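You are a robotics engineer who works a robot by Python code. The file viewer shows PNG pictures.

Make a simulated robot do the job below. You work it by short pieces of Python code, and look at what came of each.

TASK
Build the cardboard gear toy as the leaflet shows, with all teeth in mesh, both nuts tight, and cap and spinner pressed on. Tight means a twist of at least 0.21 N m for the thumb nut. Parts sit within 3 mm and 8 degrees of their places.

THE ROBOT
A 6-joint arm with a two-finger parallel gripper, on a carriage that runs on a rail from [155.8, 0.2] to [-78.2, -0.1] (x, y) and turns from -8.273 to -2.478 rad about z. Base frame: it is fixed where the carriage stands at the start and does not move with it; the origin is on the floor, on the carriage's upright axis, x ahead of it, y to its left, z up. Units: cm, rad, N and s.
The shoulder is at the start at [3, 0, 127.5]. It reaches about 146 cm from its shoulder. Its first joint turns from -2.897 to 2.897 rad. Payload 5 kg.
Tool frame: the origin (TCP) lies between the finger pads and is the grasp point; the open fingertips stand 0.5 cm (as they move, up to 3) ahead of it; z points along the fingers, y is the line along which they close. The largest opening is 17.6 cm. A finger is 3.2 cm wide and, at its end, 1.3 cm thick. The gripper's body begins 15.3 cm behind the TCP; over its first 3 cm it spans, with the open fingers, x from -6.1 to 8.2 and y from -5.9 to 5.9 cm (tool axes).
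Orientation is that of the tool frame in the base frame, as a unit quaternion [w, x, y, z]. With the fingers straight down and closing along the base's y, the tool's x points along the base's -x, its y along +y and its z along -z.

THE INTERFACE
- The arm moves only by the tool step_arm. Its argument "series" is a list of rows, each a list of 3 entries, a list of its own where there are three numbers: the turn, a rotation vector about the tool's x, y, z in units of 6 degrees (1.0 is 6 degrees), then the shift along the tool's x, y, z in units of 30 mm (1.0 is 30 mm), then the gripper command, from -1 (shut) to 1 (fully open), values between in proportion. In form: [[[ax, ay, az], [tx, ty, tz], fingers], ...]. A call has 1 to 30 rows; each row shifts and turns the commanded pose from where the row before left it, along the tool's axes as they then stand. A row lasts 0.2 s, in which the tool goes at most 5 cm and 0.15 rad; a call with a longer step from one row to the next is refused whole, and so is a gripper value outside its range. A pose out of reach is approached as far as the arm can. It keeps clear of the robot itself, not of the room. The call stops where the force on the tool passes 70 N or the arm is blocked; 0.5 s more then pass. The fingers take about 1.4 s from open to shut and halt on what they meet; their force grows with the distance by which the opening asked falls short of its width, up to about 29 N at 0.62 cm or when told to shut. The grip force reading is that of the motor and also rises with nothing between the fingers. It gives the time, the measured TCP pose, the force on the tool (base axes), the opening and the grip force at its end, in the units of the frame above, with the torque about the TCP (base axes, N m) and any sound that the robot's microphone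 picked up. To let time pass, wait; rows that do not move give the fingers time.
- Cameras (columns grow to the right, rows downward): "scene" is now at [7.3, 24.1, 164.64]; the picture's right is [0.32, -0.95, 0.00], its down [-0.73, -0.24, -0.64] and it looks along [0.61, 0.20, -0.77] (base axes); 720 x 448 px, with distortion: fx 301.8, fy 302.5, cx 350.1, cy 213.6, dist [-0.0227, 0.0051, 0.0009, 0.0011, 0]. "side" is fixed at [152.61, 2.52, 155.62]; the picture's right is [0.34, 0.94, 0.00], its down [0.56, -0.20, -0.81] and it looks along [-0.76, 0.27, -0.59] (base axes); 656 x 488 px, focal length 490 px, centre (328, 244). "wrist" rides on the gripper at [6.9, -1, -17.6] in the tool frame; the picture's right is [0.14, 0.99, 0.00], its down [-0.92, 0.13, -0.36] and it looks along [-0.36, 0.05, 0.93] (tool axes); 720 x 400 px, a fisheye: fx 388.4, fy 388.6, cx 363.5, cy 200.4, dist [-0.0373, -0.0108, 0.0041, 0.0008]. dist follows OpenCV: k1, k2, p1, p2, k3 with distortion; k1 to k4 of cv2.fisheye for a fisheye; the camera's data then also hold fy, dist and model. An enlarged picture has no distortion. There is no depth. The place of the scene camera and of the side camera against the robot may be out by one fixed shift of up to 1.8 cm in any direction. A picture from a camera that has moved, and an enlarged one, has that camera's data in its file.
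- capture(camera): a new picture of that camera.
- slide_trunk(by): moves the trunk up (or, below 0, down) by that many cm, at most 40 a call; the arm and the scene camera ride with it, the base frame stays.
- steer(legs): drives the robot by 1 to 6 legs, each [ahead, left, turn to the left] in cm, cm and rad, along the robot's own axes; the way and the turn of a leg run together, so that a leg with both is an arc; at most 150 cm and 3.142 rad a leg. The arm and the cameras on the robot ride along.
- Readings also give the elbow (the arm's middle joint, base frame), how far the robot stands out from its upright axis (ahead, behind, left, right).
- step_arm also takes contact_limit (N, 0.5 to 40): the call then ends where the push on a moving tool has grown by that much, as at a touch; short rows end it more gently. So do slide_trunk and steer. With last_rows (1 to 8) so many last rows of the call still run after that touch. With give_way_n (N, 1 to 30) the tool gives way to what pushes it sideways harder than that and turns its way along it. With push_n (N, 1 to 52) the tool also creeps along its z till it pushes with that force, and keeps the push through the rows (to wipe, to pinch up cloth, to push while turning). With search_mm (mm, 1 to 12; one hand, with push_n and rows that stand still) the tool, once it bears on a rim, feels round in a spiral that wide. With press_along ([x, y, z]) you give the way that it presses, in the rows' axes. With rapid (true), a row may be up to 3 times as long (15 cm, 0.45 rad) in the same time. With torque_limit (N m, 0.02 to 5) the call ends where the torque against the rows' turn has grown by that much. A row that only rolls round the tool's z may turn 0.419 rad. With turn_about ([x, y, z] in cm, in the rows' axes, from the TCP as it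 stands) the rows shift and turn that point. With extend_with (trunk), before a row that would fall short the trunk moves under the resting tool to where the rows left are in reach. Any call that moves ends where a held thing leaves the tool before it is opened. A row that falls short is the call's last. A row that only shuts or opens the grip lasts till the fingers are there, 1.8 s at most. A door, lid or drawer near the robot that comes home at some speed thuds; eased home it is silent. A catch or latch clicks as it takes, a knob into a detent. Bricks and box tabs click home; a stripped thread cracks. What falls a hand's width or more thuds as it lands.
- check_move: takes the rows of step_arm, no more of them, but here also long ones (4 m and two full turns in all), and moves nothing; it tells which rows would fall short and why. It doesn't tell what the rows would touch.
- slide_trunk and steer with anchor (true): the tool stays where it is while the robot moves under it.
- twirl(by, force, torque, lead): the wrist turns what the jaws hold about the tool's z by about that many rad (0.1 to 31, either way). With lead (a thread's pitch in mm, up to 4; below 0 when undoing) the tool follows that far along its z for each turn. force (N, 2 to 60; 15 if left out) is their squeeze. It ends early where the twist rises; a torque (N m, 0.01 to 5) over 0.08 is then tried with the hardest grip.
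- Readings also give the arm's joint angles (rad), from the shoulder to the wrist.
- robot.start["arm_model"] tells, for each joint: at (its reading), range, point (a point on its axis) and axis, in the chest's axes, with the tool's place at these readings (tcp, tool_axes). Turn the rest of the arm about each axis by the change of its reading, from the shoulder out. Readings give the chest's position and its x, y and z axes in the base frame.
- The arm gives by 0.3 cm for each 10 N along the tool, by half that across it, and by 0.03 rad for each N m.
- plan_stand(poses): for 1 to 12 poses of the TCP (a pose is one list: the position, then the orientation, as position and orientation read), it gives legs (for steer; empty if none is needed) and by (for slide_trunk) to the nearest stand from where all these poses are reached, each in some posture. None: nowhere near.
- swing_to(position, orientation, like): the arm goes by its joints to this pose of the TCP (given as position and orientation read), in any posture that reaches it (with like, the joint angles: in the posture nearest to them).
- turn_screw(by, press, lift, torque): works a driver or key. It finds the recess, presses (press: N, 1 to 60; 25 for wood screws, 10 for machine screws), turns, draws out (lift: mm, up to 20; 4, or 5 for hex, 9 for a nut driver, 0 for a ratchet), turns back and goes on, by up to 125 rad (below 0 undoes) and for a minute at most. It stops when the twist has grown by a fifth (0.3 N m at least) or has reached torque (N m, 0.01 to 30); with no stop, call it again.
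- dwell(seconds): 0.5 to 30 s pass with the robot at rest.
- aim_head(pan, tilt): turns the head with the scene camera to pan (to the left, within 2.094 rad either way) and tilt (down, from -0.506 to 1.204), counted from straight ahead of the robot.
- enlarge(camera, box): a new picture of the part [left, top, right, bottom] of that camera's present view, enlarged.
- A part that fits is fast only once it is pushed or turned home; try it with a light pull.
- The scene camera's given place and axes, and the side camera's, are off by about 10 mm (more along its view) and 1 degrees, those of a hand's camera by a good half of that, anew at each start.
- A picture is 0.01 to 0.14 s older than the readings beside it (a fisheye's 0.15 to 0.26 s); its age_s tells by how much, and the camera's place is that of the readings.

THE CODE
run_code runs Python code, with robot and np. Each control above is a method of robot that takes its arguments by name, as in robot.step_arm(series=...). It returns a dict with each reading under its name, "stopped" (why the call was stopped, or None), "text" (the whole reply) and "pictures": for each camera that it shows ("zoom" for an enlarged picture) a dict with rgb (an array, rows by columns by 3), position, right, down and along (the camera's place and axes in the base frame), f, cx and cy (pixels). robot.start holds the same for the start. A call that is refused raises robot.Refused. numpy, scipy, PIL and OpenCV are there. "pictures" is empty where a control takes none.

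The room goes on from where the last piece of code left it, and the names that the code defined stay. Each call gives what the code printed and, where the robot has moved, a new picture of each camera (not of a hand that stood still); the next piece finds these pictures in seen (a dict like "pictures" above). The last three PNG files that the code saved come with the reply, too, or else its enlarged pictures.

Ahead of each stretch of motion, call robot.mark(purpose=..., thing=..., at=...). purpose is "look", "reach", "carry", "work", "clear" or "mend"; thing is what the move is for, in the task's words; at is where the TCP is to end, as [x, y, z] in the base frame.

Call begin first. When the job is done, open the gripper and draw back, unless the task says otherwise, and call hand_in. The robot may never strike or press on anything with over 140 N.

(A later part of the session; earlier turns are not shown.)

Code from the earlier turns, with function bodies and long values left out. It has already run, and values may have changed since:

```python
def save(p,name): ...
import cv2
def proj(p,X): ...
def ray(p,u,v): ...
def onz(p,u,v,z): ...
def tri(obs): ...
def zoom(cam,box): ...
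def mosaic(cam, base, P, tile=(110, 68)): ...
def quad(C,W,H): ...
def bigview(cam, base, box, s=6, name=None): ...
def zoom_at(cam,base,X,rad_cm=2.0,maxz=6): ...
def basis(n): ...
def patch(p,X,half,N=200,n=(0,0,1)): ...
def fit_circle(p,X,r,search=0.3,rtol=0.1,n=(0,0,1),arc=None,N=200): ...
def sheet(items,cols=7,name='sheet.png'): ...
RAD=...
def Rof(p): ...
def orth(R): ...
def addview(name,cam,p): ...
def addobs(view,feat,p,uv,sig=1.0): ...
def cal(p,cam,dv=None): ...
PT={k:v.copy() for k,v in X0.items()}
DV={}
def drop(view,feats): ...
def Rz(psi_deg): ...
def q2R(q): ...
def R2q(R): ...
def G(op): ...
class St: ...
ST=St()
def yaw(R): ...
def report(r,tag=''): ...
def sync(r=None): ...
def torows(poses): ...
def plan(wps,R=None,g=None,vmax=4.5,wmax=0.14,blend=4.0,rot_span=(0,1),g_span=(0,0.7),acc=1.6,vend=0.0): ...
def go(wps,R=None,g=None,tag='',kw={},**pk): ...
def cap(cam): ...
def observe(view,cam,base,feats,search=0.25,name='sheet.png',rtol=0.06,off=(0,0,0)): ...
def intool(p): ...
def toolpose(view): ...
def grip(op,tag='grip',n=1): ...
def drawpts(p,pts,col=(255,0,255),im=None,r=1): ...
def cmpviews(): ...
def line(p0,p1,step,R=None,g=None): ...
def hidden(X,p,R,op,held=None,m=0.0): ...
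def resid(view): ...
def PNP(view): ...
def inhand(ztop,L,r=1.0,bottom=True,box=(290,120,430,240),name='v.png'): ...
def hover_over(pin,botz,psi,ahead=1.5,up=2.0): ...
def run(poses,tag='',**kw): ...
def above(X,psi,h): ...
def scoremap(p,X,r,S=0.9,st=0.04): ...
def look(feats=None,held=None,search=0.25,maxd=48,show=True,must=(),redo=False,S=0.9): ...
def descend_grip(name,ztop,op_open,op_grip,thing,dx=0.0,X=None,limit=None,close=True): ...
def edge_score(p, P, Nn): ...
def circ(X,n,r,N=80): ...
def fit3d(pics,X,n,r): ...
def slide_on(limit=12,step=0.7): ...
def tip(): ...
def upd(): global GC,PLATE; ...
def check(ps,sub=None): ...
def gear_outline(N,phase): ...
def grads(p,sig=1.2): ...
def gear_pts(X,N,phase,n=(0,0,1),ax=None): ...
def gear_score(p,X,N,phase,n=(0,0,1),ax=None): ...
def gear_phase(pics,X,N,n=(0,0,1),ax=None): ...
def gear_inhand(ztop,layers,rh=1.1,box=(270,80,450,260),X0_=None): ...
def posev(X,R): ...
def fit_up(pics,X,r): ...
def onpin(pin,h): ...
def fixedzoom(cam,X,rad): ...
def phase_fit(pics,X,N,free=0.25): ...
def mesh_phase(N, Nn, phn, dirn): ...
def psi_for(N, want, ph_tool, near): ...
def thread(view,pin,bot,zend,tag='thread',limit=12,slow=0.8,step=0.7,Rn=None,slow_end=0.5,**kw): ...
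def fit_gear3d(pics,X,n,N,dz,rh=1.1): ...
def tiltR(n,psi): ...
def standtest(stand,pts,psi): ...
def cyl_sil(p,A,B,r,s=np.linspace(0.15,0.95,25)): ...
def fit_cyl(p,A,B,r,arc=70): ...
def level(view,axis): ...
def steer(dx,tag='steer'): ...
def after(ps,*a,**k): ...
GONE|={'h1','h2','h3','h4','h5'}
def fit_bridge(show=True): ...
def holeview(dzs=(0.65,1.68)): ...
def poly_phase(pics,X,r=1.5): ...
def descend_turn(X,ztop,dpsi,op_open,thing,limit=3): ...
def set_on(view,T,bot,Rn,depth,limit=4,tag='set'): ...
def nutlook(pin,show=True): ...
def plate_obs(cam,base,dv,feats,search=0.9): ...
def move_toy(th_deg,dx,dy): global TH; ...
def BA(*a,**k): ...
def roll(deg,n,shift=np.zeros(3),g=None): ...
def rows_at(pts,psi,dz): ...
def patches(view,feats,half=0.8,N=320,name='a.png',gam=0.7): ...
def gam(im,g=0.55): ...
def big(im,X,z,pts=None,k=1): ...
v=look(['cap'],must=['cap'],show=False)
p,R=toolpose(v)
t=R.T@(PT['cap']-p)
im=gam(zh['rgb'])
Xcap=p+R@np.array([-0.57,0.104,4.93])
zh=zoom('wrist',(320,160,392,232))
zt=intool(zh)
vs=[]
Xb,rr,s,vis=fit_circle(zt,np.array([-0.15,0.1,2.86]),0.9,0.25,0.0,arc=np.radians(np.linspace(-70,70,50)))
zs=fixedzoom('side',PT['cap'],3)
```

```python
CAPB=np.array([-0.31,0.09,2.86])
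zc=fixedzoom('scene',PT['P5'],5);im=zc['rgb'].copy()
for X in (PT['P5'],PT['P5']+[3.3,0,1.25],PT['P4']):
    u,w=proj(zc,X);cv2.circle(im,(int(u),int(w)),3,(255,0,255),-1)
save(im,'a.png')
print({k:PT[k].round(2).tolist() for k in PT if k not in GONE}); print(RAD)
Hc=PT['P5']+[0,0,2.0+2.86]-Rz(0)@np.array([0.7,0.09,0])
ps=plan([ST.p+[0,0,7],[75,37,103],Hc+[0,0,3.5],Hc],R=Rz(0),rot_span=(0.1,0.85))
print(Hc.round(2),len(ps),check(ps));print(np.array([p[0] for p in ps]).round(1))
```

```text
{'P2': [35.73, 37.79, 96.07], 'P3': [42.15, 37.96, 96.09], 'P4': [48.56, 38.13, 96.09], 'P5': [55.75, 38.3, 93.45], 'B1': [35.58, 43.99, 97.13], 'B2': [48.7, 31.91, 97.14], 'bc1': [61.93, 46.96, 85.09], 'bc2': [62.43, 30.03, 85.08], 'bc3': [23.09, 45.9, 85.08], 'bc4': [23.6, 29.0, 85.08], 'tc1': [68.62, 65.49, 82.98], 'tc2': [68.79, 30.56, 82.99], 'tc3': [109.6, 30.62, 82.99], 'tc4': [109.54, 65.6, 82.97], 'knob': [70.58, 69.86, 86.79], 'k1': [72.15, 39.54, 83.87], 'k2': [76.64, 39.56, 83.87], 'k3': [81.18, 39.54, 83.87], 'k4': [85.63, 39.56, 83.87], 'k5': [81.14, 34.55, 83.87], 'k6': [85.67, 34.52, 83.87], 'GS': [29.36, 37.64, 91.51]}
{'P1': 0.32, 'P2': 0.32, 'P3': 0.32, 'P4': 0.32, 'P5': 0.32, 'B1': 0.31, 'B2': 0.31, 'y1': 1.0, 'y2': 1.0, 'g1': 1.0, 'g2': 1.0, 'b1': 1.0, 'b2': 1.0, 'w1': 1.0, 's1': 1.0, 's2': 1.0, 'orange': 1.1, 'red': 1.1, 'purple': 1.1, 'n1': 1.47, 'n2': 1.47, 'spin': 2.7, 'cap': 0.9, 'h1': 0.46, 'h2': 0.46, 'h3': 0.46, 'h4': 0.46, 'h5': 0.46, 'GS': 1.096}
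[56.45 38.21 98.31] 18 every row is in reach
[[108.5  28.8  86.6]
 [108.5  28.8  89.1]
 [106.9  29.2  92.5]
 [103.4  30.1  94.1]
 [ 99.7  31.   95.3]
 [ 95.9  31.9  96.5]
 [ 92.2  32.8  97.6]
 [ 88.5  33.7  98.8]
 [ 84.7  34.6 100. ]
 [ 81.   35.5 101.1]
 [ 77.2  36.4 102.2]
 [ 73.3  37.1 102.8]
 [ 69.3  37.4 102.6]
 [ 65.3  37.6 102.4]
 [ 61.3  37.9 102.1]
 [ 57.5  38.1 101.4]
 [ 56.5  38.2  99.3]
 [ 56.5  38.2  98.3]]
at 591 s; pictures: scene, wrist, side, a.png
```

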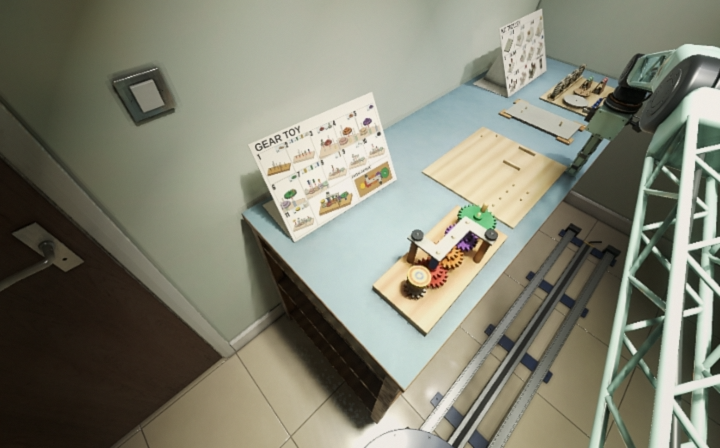

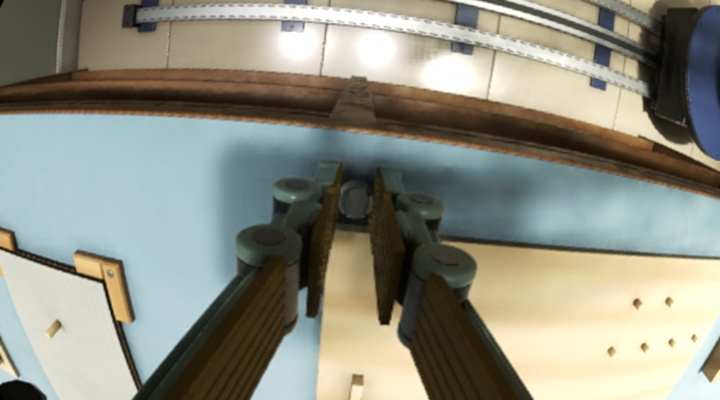

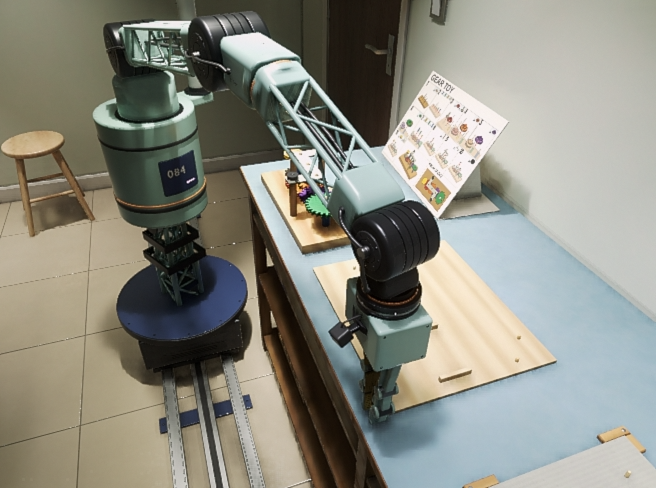

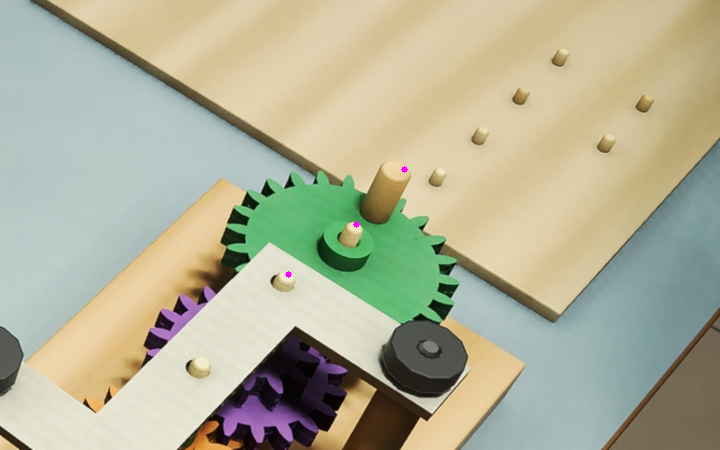

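```python
ST.p=ST.p+np.array([0,-0.2,-0.55])
robot.mark(purpose='carry',thing='cap',at=Hc.round(1).tolist())
r=run(plan([ST.p+[0,0,7],[75,37,103],Hc+[0,0,3.5],Hc],R=Rz(0),rot_span=(0.1,0.85),acc=1.3),'carry cap')
v=look(['P5'],must=['P5'],show=False);DV[v]=np.zeros(6);drop(v,list(PT))
p,R=toolpose(v);t=R.T@(PT['P5']-p);print('pred',t.round(2))
zh=zoom('wrist',(320,145,392,232));zt=intool(zh)
im=gam(zh['rgb'],0.7)
for X in (t,CAPB,CAPB-[0,0,1.3]):
    u,w=proj(zt,X);cv2.circle(im,(int(u),int(w)),3,(255,0,255),-1)
save(im,'a.png')
zs=fixedzoom('side',PT['P5']+[0,0,1],3);save(gam(zs['rgb'],0.7),'b.png')
zc=fixedzoom('scene',PT['P5']+[0,0,1],3);save(gam(zc['rgb'],0.7),'c.png')
```

```text
carry cap t 594.8 pos [56.25 38.45 98.15] d [-0.2   0.24 -0.16] dR [ 0.    0.23 -0.11] yaw -0.1 F [-0.1, -0.3, 0.5] T [-0.05, 0.05, -0.03] op 1.8 ff 29.3 stop None
   | joints allow a turn about the tool's z of: [2.269, -3.491]
W52 n 0 vs cmd [-0.19  0.38 -0.15] [ 0.09  0.21 -0.14] vs read [0.02 0.14 0.01] res mm {} GC [0.01 0.1 ]
pred [ 0.59 -0.24  4.75]
at 595 s; pictures: scene, wrist, side, a.png, b.png, c.png
```

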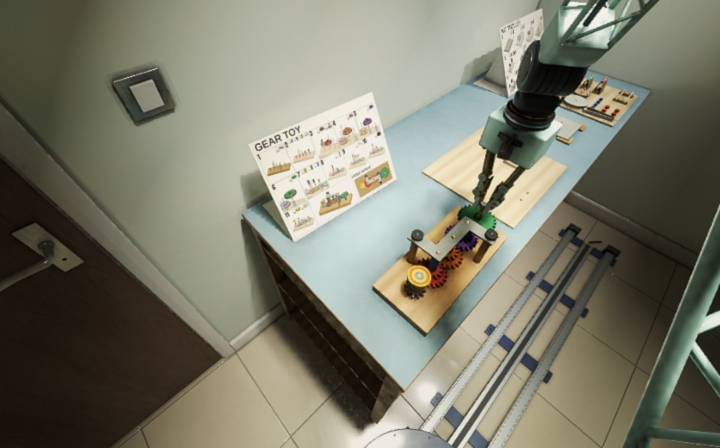

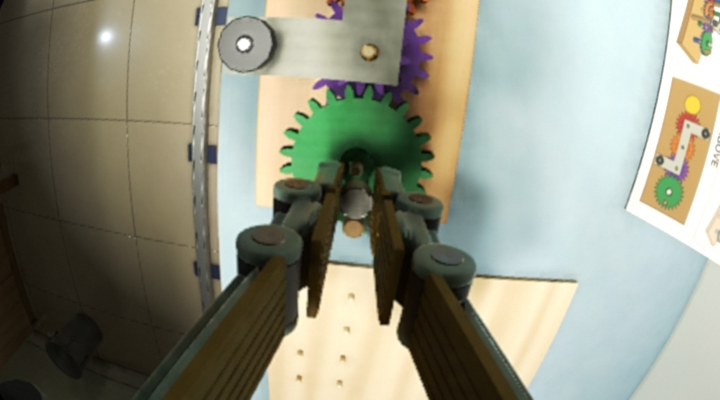

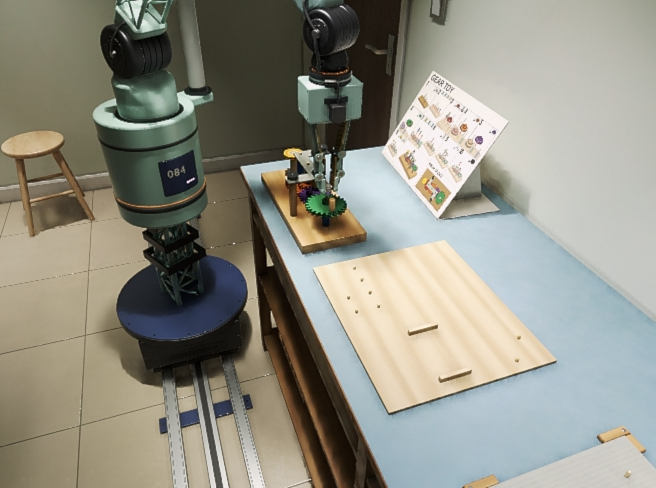

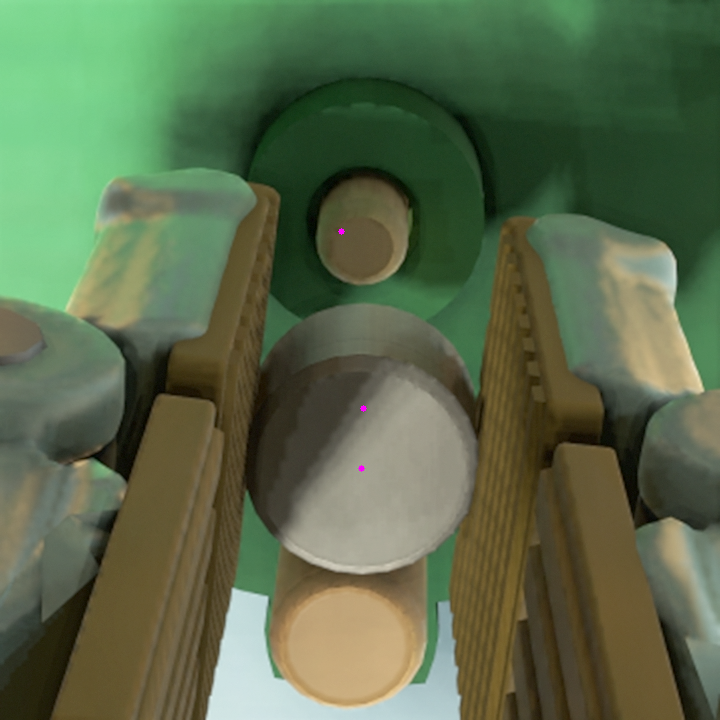

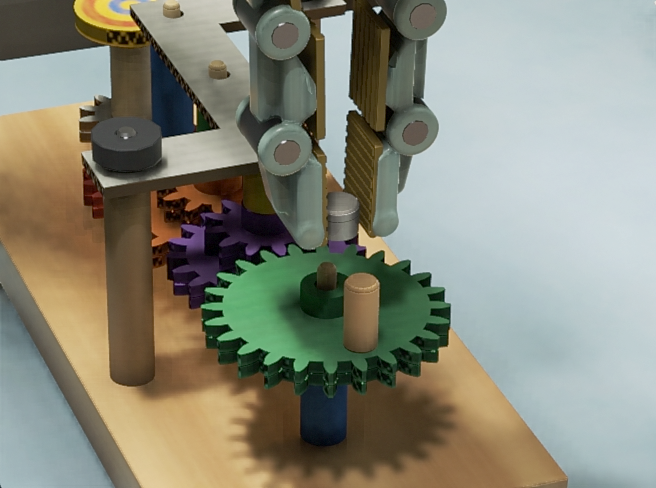

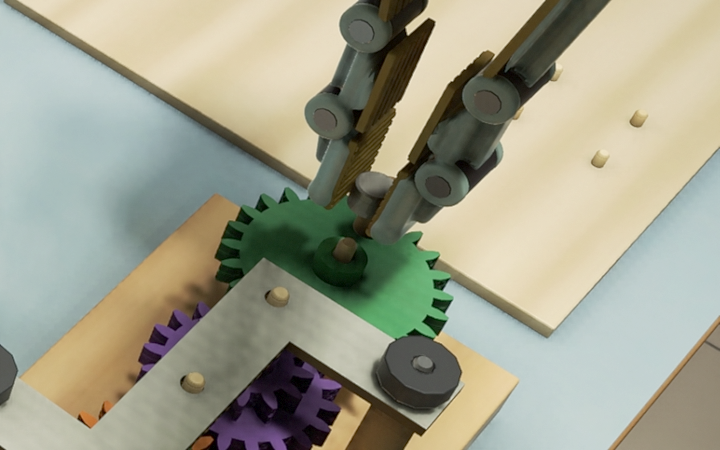

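```python
vs=[]
def ray_z(zt,u,w,z):
    from scipy.optimize import least_squares
    s=least_squares(lambda q:np.array(proj(zt,np.array([q[0],q[1],z])))-[u,w],[0,0]);return np.array([*s.x,z])
T0=ray_z(zt,361,246,4.75);print('tip by eye',T0.round(3))
Xp,rr,s,vis=fit_circle(zt,T0,0.29,0.06,0.1);print('tip',Xp.round(3),round(rr,3),round(s,1));vs.append(gam(vis))
Xh,rr,s,vis=fit_circle(zt,T0+[0,0,0.78],1.1,0.15,0.04);print('hub',Xh.round(3),round(rr,3),round(s,1));vs.append(gam(vis))
Xb,rr,s,vis=fit_circle(zt,CAPB,0.9,0.12,0.0,arc=np.radians(np.linspace(-70,70,50)));print('cap bottom',Xb.round(3),s);vs.append(gam(vis))
Xt,rr,s,vis=fit_circle(zt,CAPB-[0,0,1.2],0.9,0.12,0.04);print('cap top',Xt.round(3),rr,s);vs.append(gam(vis))
save(np.hstack(vs),'a.png')
# side camera cross-check
zs=fixedzoom('side',PT['P5']+[0,0,1],3);im=cv2.resize(gam(zs['rgb'],0.7),None,fx=3,fy=3,interpolation=cv2.INTER_CUBIC)
for X in (p+R@Xp,p+R@Xb,p+R@(Xb-[0,0,1.3]),PT['P5']):
    u,w=proj(zs,X);cv2.circle(im,(int(3*u+1),int(3*w+1)),3,(255,0,255),-1)
save(im[450:1050,700:1350],'b.png')
```

```text
tip by eye [ 0.478 -0.058  4.75 ]
tip [ 0.454 -0.107  4.75 ] 0.318 1.7
hub [ 0.473 -0.05   5.53 ] 1.081 1.5
cap bottom [-0.305  0.091  2.86 ] 2.442154884338379
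cap top [-0.325  0.084  1.66 ] 0.90226125 2.8215558528900146
at 595 s; pictures: a.png, b.png
```

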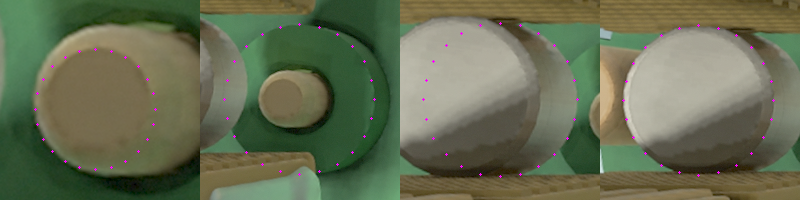

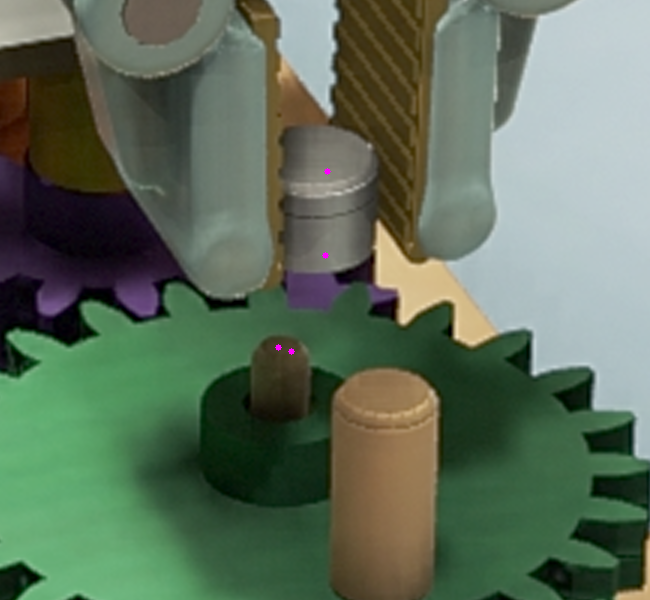

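```python
Tp=np.array([0.45,-0.058,4.82]);CAPB=np.array([-0.31,0.09,2.86])
d=R@(Tp-CAPB);read0=np.array(ST.r['position']);GOAL=read0+d;print('d',d.round(2),'goal reading at entry',GOAL.round(2))
Tw=p+R@Tp
a=ST.p+d+[0,0,0.5]
robot.mark(purpose='carry',thing='cap',at=(GOAL-[0,0,0.75]).round(1).tolist())
a0=a+(ST.p-a)*0.15
r=run(line(ST.p,a0,0.3)+line(a0,a,0.07),'over pin',contact_limit=4)
print('err',(np.array(r['position'])-GOAL).round(2))
zs=fixedzoom('side',PT['P5']+[0,0,0.5],3);im=cv2.resize(gam(zs['rgb'],0.6),None,fx=3,fy=3,interpolation=cv2.INTER_CUBIC)
save(im[450:1050,700:1350],'b.png')
zh=zoom('wrist',(320,145,392,232));zt=intool(zh);save(gam(zh['rgb'],0.6),'a.png')
zc=fixedzoom('scene',PT['P5']+[0,0,0.5],3);im=cv2.resize(gam(zc['rgb'],0.6),None,fx=3,fy=3,interpolation=cv2.INTER_CUBIC)
save(im[400:1000,760:1400],'c.png')
```

```text
d [-0.77 -0.14 -1.96] goal reading at entry [55.48 38.31 96.19]
over pin t 596.9 pos [55.6  38.07 96.65] d [-0.09  0.01 -0.2 ] dR [ 0.11 -0.   -0.11] yaw -0.1 F [0.3, 0.8, -0.7] T [0.01, 0.02, 0.0] op 1.8 ff 28.1 stop None
   | joints allow a turn about the tool's z of: [2.269, -3.491]
err [ 0.12 -0.24  0.46]
at 597 s; pictures: scene, wrist, side, b.png, a.png, c.png
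```

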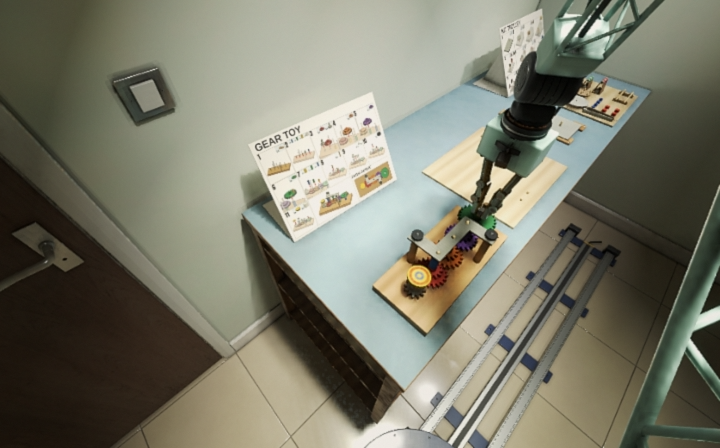

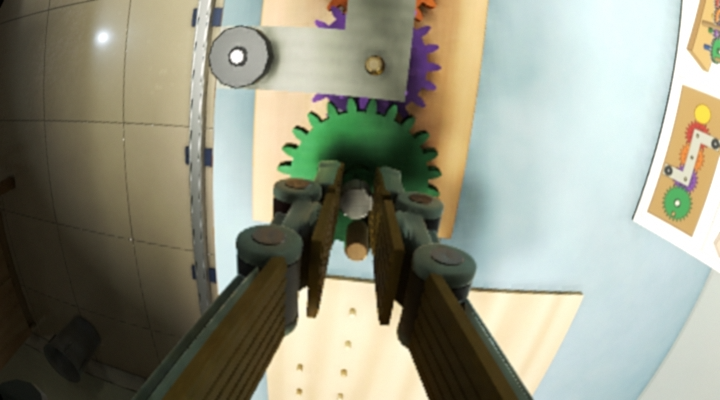

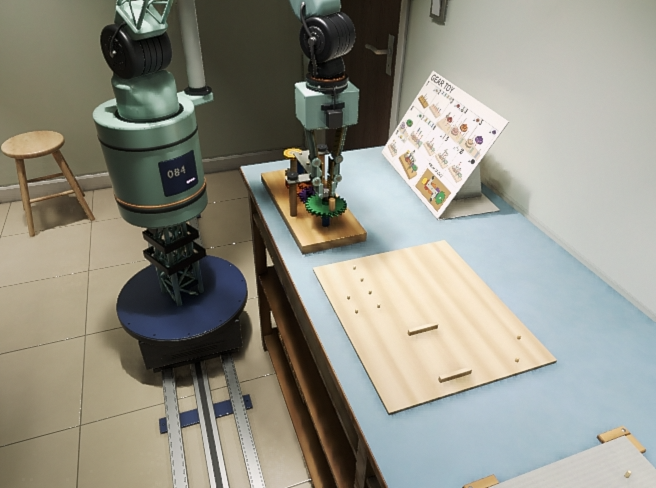

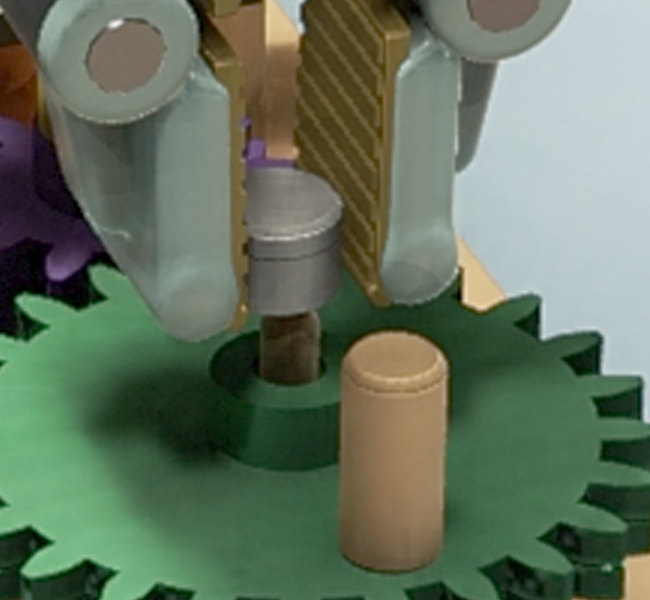

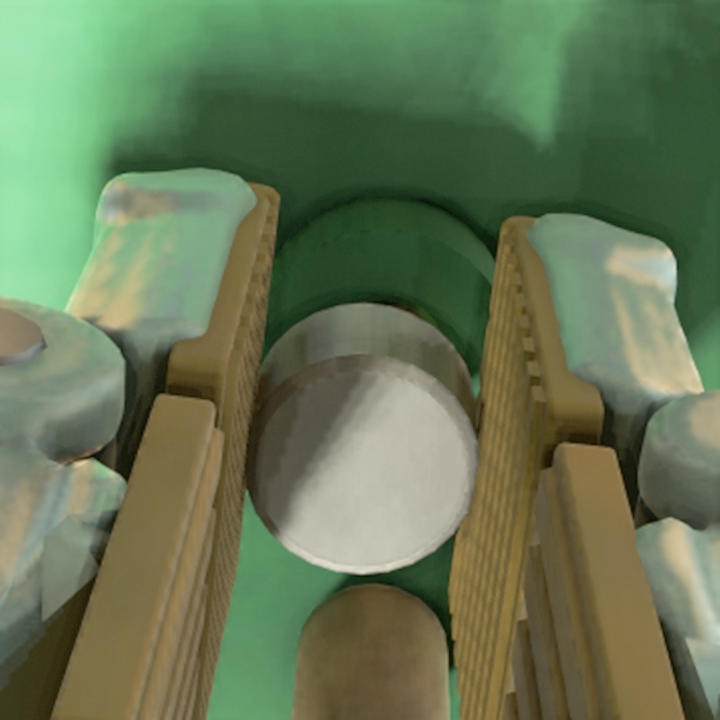

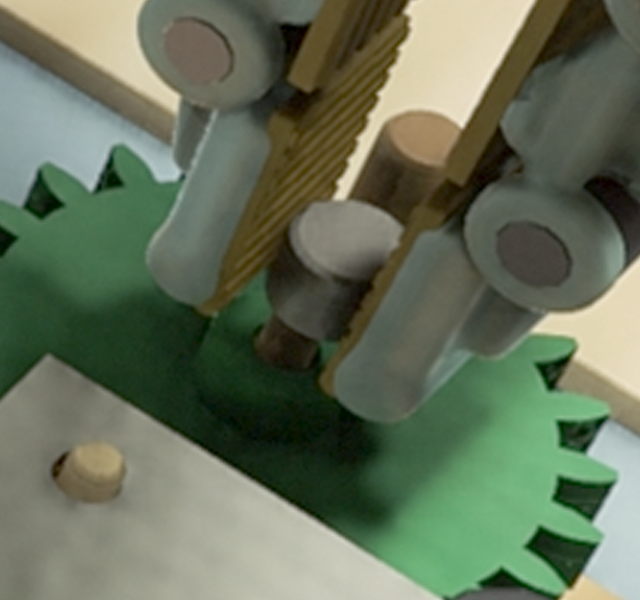

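```python
a=ST.p+np.array([-0.11,0.21,-0.3]);b=a-[0,0,1.2]
r=run(line(ST.p,a,0.055)+line(a,b,0.08),'set cap',contact_limit=4)
print(r['text']);print('err',(np.array(r['position'])-GOAL).round(2))
def capviews():
    zs=fixedzoom('side',PT['P5']+[0,0,0.5],3);im=cv2.resize(gam(zs['rgb'],0.6),None,fx=3,fy=3,interpolation=cv2.INTER_CUBIC)
    save(im[450:1050,700:1350],'b.png')
    zh=zoom('wrist',(320,145,392,232));save(gam(zh['rgb'],0.6),'a.png')
    zc=fixedzoom('scene',PT['P5']+[0,0,0.5],3);im=cv2.resize(gam(zc['rgb'],0.6),None,fx=3,fy=3,interpolation=cv2.INTER_CUBIC)
    save(im[400:1000,760:1400],'c.png')
capviews()
```

```text
set cap t 601.0 pos [55.58 38.46 95.94] d [ 0.    0.19 -0.  ] dR [-0.   -0.11 -0.11] yaw -0.1 F [2.5, -3.2, -1.0] T [-0.05, -0.08, 0.0] op 1.8 ff 28.9 stop stopped in row 18: the force on the tool changed by as much as was asked; the commanded pose now lies on the row's line, as far along as the tool got
   | joints allow a turn about the tool's z of: [2.269, -3.491]
   | stopped in row 18: the force on the tool changed by as much as was asked; the commanded pose now lies on the row's line, as far along as the tool got
t: 601.0
position: [55.58, 38.46, 95.94]
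orientation: [0.001, 0.001, 1.0, 0.0]
force: [2.5, -3.2, -1.0]
wrist_torque: [-0.05, -0.08, 0.0]
opening: 1.8
finger_force: 28.9
joint angles: [-0.11, 0.581, 0.0, 2.094, -0.007, 0.466, 0.618]
elbow: [34.77, 23.96, 169.4]
joints allow a turn about the tool's z of: [2.269, -3.491]
trunk travel left (down, up): [-14.1, 20.9]
robot x, y, heading: [0.1, -0.06, 0.496]
stands out: [163.3, 95.3, 60.4, 97.5]
chest position: [0.1, -0.18, 117.51]
chest axes: [[0.877, 0.4806, 0.0], [-0.4806, 0.877, 0.0002], [0.0001, -0.0001, 1.0]]
head pan, tilt: [0.321, 0.874]
stopped in row 18: the force on the tool changed by as much as was asked; the commanded pose now lies on the row's line, as far along as the tool got
err [ 0.1   0.15 -0.25]
at 601 s; pictures: scene, wrist, side, b.png, a.png, c.png
```

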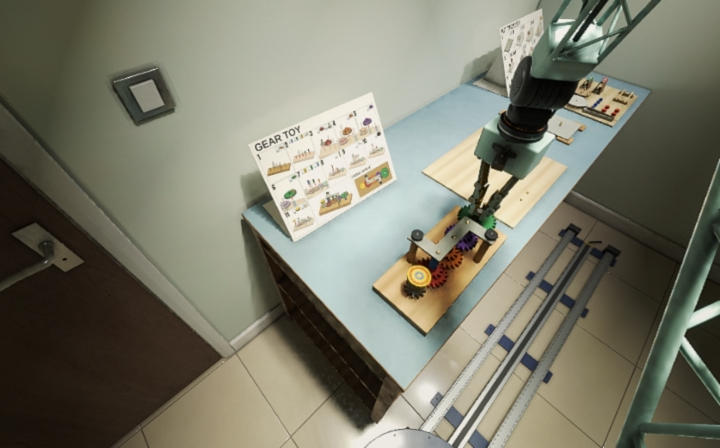

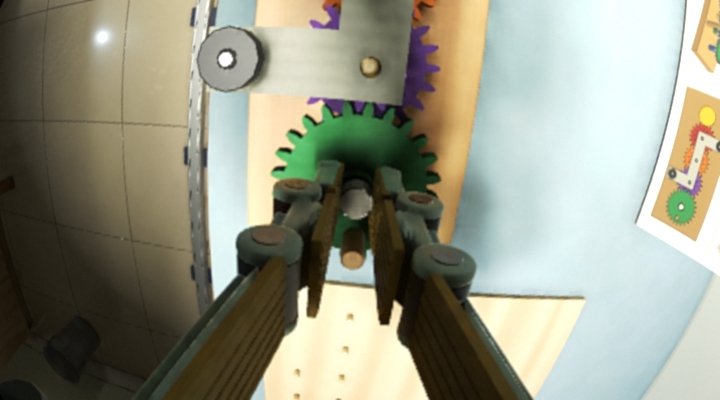

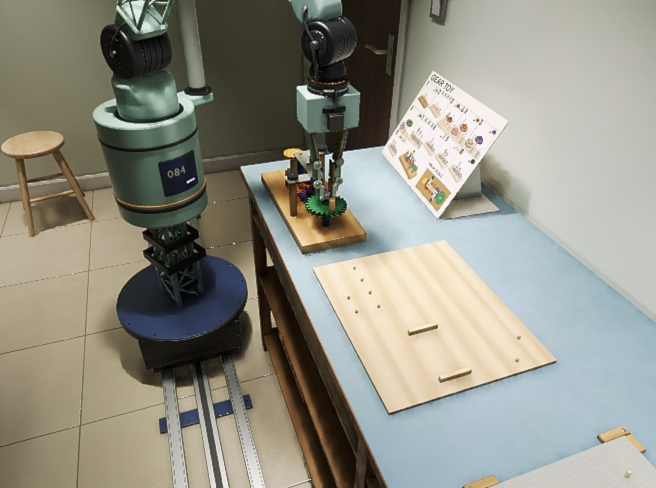

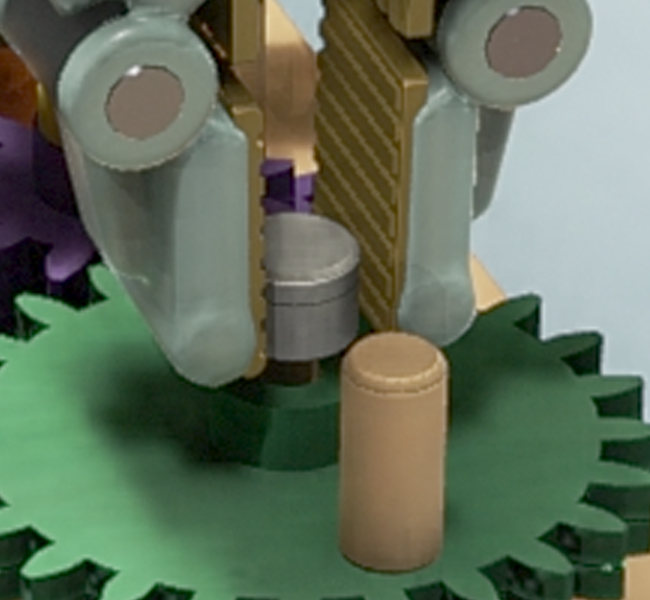

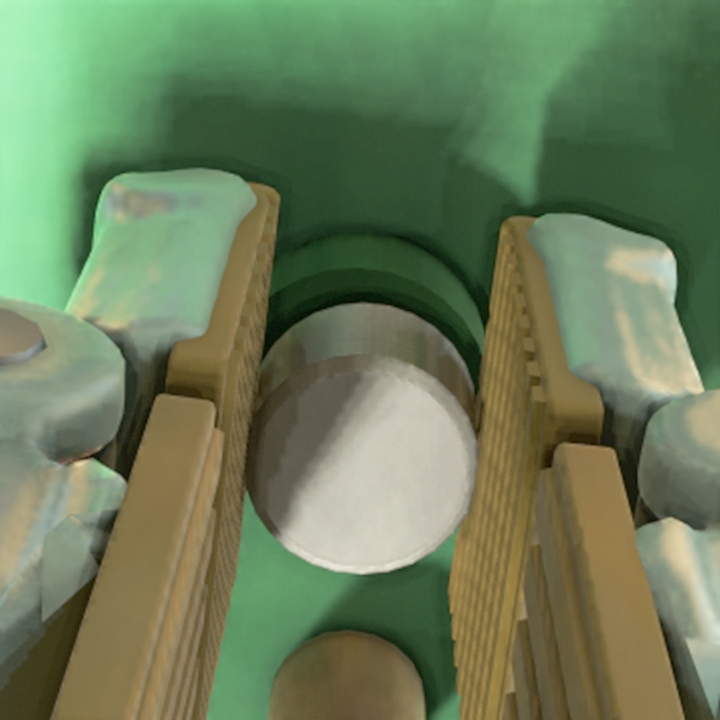

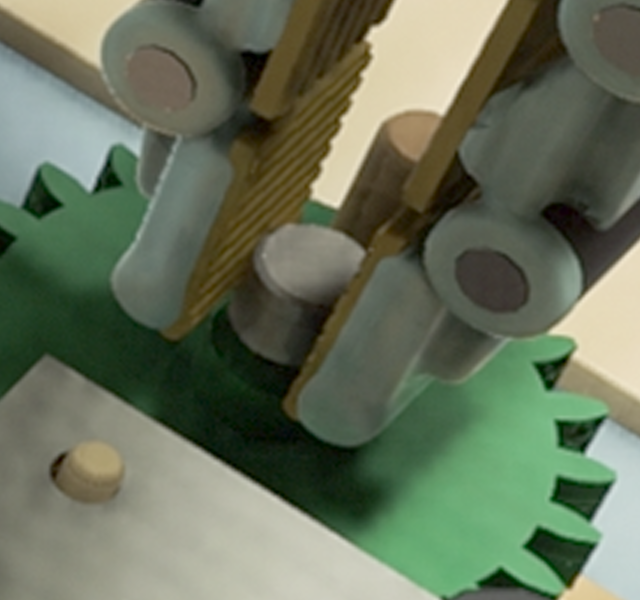

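```python
robot.mark(purpose='work',thing='cap',at=[55.6,38.4,95.4])
a=ST.p+np.array([0.06,-0.08,-0.12]);b=a-[0,0,0.9]
r=run(line(ST.p,a,0.08)+line(a,b,0.08),'press cap',contact_limit=10)
print(r['text']);print('err',(np.array(r['position'])-GOAL).round(2))
capviews()
```

```text
press cap t 604.4 pos [55.6  38.33 95.55] d [-0.04  0.14 -0.  ] dR [ 0.23 -0.11 -0.11] yaw -0.1 F [2.5, 0.2, 2.7] T [0.01, -0.09, 0.0] op 1.8 ff 28.3 stop stopped in row 14: the force on the tool changed by as much as was asked; the commanded pose now lies on the row's line, as far along as the tool got
   | joints allow a turn about the tool's z of: [2.269, -3.491]
   | heard: snap
   | stopped in row 14: the force on the tool changed by as much as was asked; the commanded pose now lies on the row's line, as far along as the tool got
t: 604.4
position: [55.6, 38.33, 95.55]
orientation: [0.001, 0.001, 1.0, 0.002]
force: [2.5, 0.2, 2.7]
wrist_torque: [0.01, -0.09, 0.0]
opening: 1.8
finger_force: 28.3
joint angles: [-0.106, 0.588, 0.0, 2.098, 0.002, 0.454, 0.607]
elbow: [35.21, 24.09, 168.75]
joints allow a turn about the tool's z of: [2.269, -3.491]
trunk travel left (down, up): [-14.1, 20.9]
robot x, y, heading: [0.1, -0.06, 0.496]
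stands out: [163.3, 95.3, 60.4, 97.6]
chest position: [0.09, -0.17, 117.51]
chest axes: [[0.8769, 0.4807, 0.0001], [-0.4807, 0.8769, 0.0], [-0.0001, 0.0, 1.0]]
head pan, tilt: [0.321, 0.874]
heard: snap
stopped in row 14: the force on the tool changed by as much as was asked; the commanded pose now lies on the row's line, as far along as the tool got
err [ 0.12  0.02 -0.64]
at 604 s; pictures: scene, wrist, side, b.png, a.png, c.png
```

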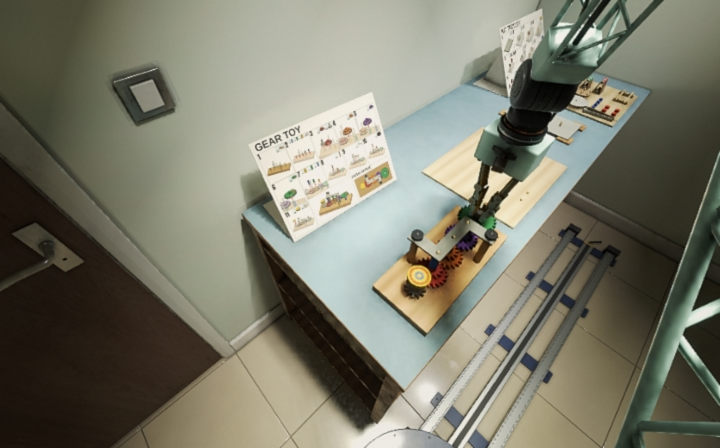

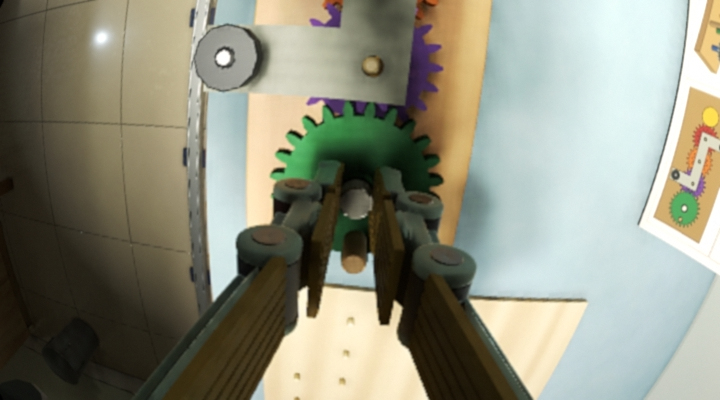

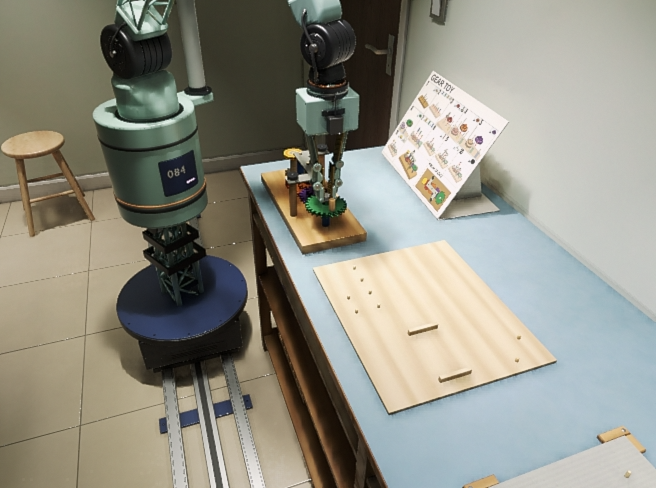

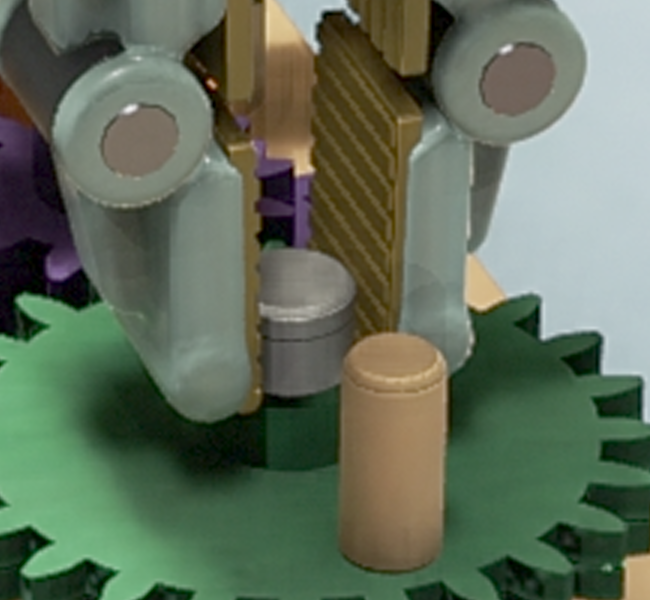

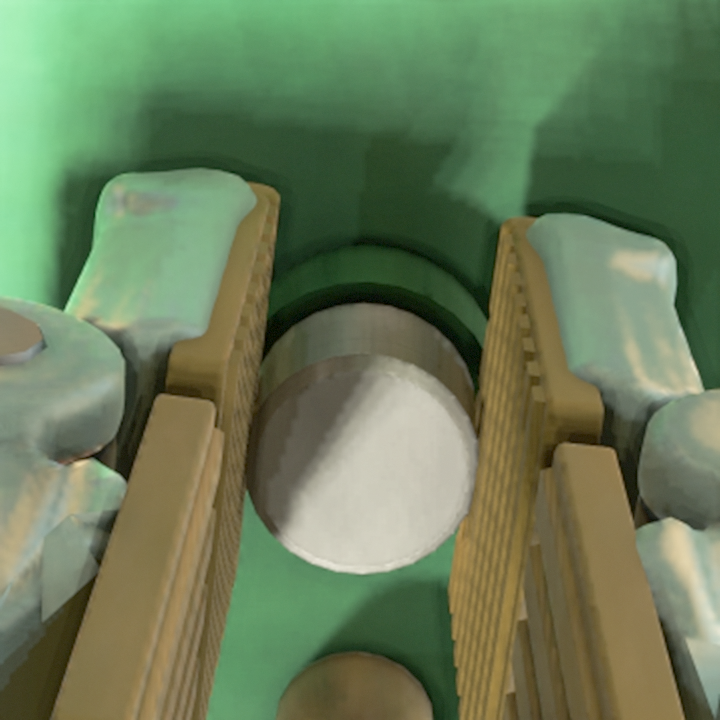

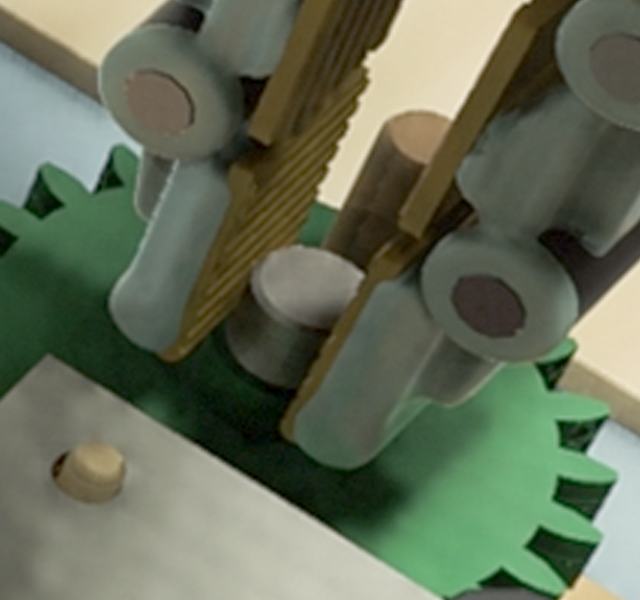

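```python
r=run([(ST.p,ST.R,ST.g)]*4,'press',push_n=18)
capviews()
```

```text
press t 605.3 pos [55.6  38.34 95.54] d [-0.04  0.15 -0.01] dR [ 0.11 -0.11 -0.11] yaw -0.1 F [1.0, -0.8, 16.9] T [-0.04, 0.0, 0.02] op 1.8 ff 28.0 stop None
   | mean force: [1.24, -0.72, 13.89]
   | joints allow a turn about the tool's z of: [2.269, -3.491]
at 605 s; pictures: scene, wrist, side, b.png, a.png, c.png
```

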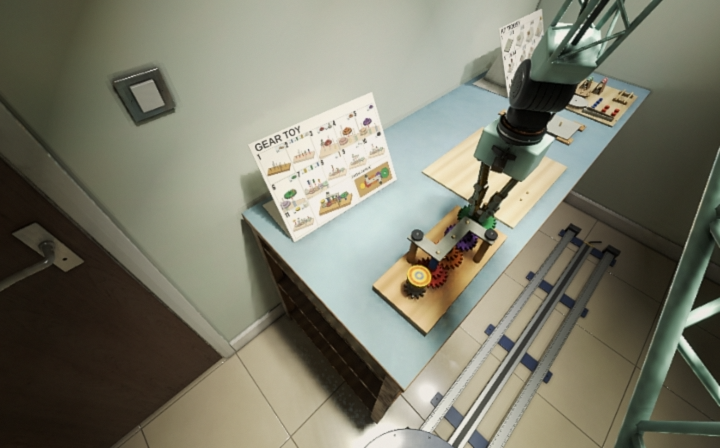

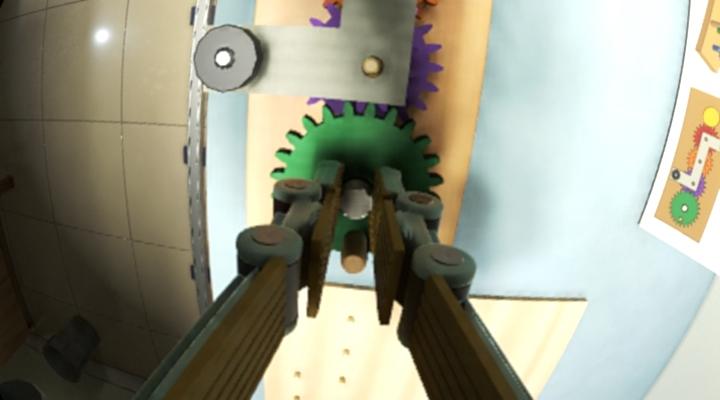

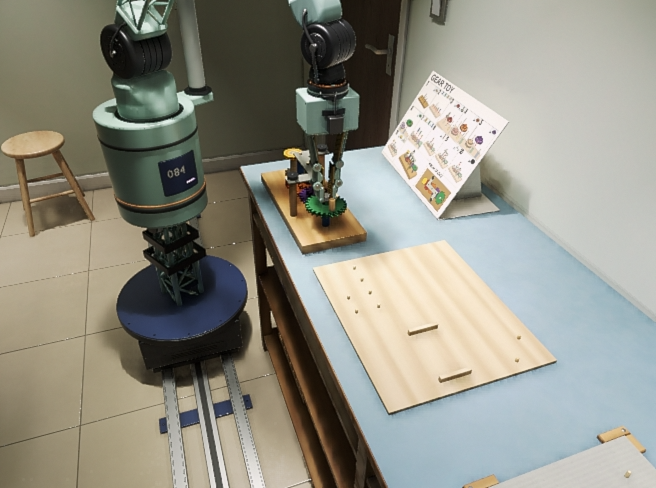

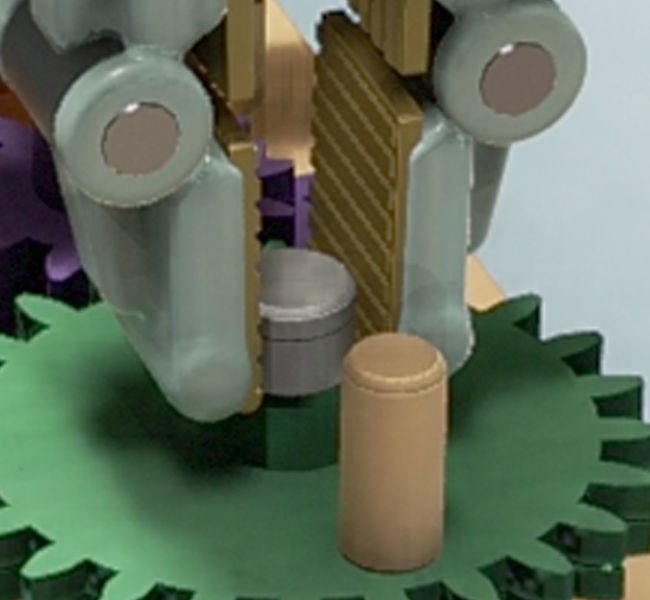

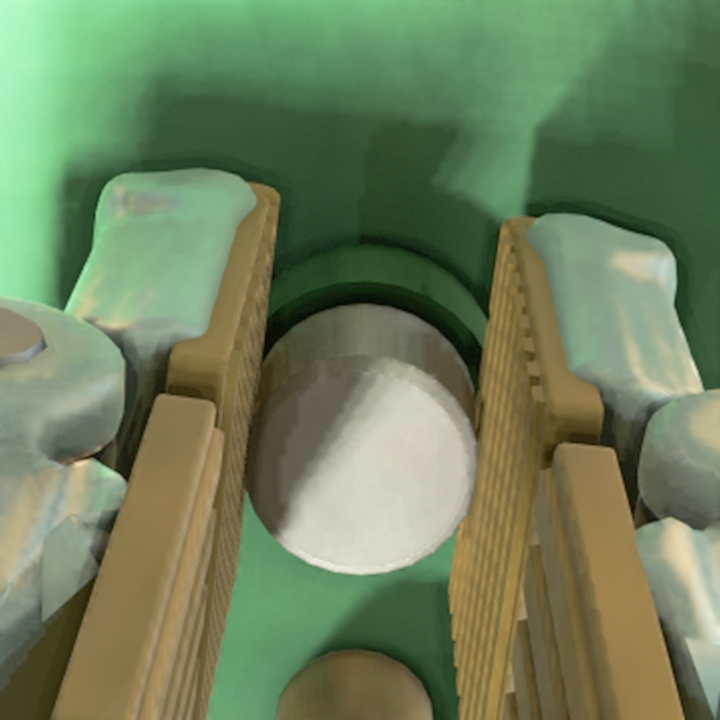

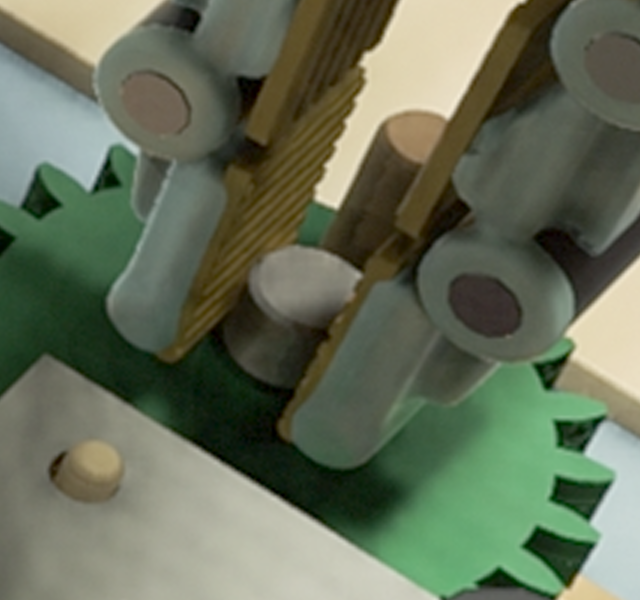

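```python
r=run(line(ST.p,ST.p+[0,0,0.6],0.15)+[(ST.p+[0,0,0.6],ST.R,ST.g)]*2,'pull')
print(r['position'],r.get('mean_force'),r['force'])
```

```text
pull t 606.6 pos [55.61 38.35 95.55] d [ 0.01  0.01 -0.59] dR [0. 0. 0.] yaw -0.1 F [3.0, -2.5, 0.8] T [-0.05, -0.1, -0.04] op 1.8 ff 28.8 stop None
   | mean force: [2.9, -1.77, 0.45]
   | joints allow a turn about the tool's z of: [2.269, -3.491]
[55.61, 38.35, 95.55] None [3.0, -2.5, 0.8]
at 607 s; pictures: scene, wrist, side
```

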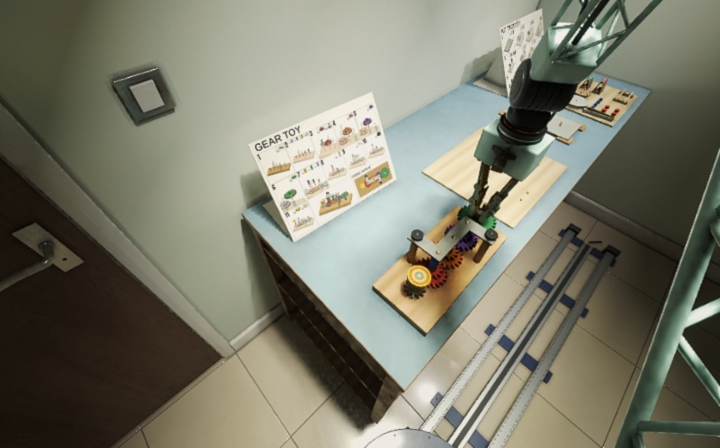

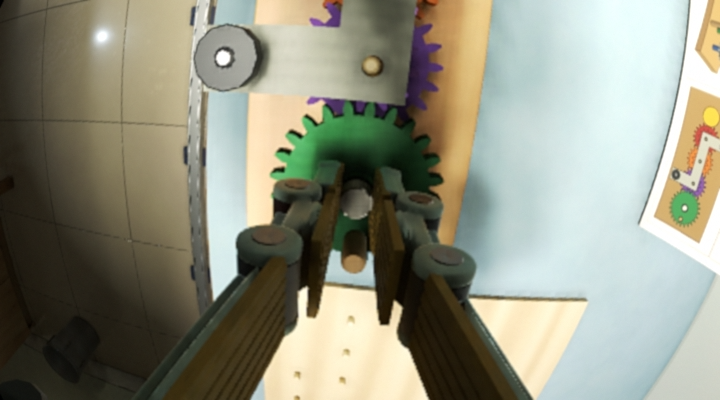

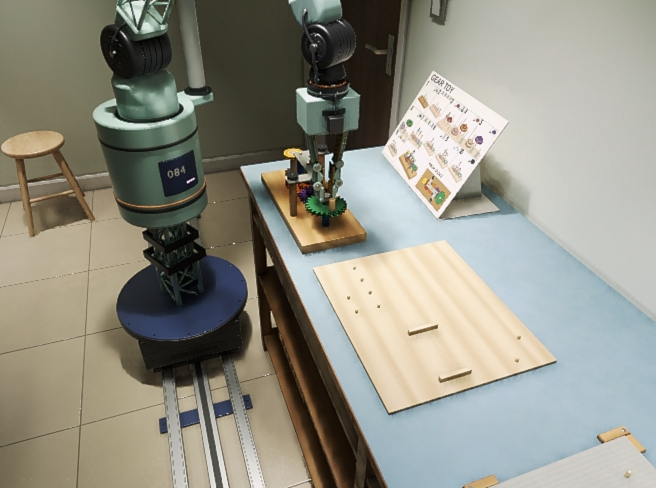

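```python
r=run(line(ST.p,ST.p+[0,0,0.4],0.06),'pull',contact_limit=3)
print(r['text'][:300])
```

```text
pull t 607.7 pos [55.62 38.38 95.55] d [ 0.02  0.04 -0.59] dR [0.   0.23 0.  ] yaw -0.1 F [0.1, 0.3, 0.1] T [-0.03, 0.01, -0.01] op 1.8 ff 28.2 stop stopped in row 3: the force on the tool changed by as much as was asked; the commanded pose now lies on the row's line, as far along as the tool got
   | joints allow a turn about the tool's z of: [2.269, -3.491]
   | stopped in row 3: the force on the tool changed by as much as was asked; the commanded pose now lies on the row's line, as far along as the tool got
t: 607.7
position: [55.62, 38.38, 95.55]
orientation: [-0.001, 0.001, 1.0, 0.001]
force: [0.1, 0.3, 0.1]
wrist_torque: [-0.03, 0.01, -0.01]
opening: 1.8
finger_force: 28.2
joint angles: [-0.106, 0.588, 0.0, 2.094, 0.002, 0.461, 0.607]
elbow: [35.42, 24.24, 168.78]
joints allow a turn about the tool'
at 608 s; pictures: scene, wrist, side
```

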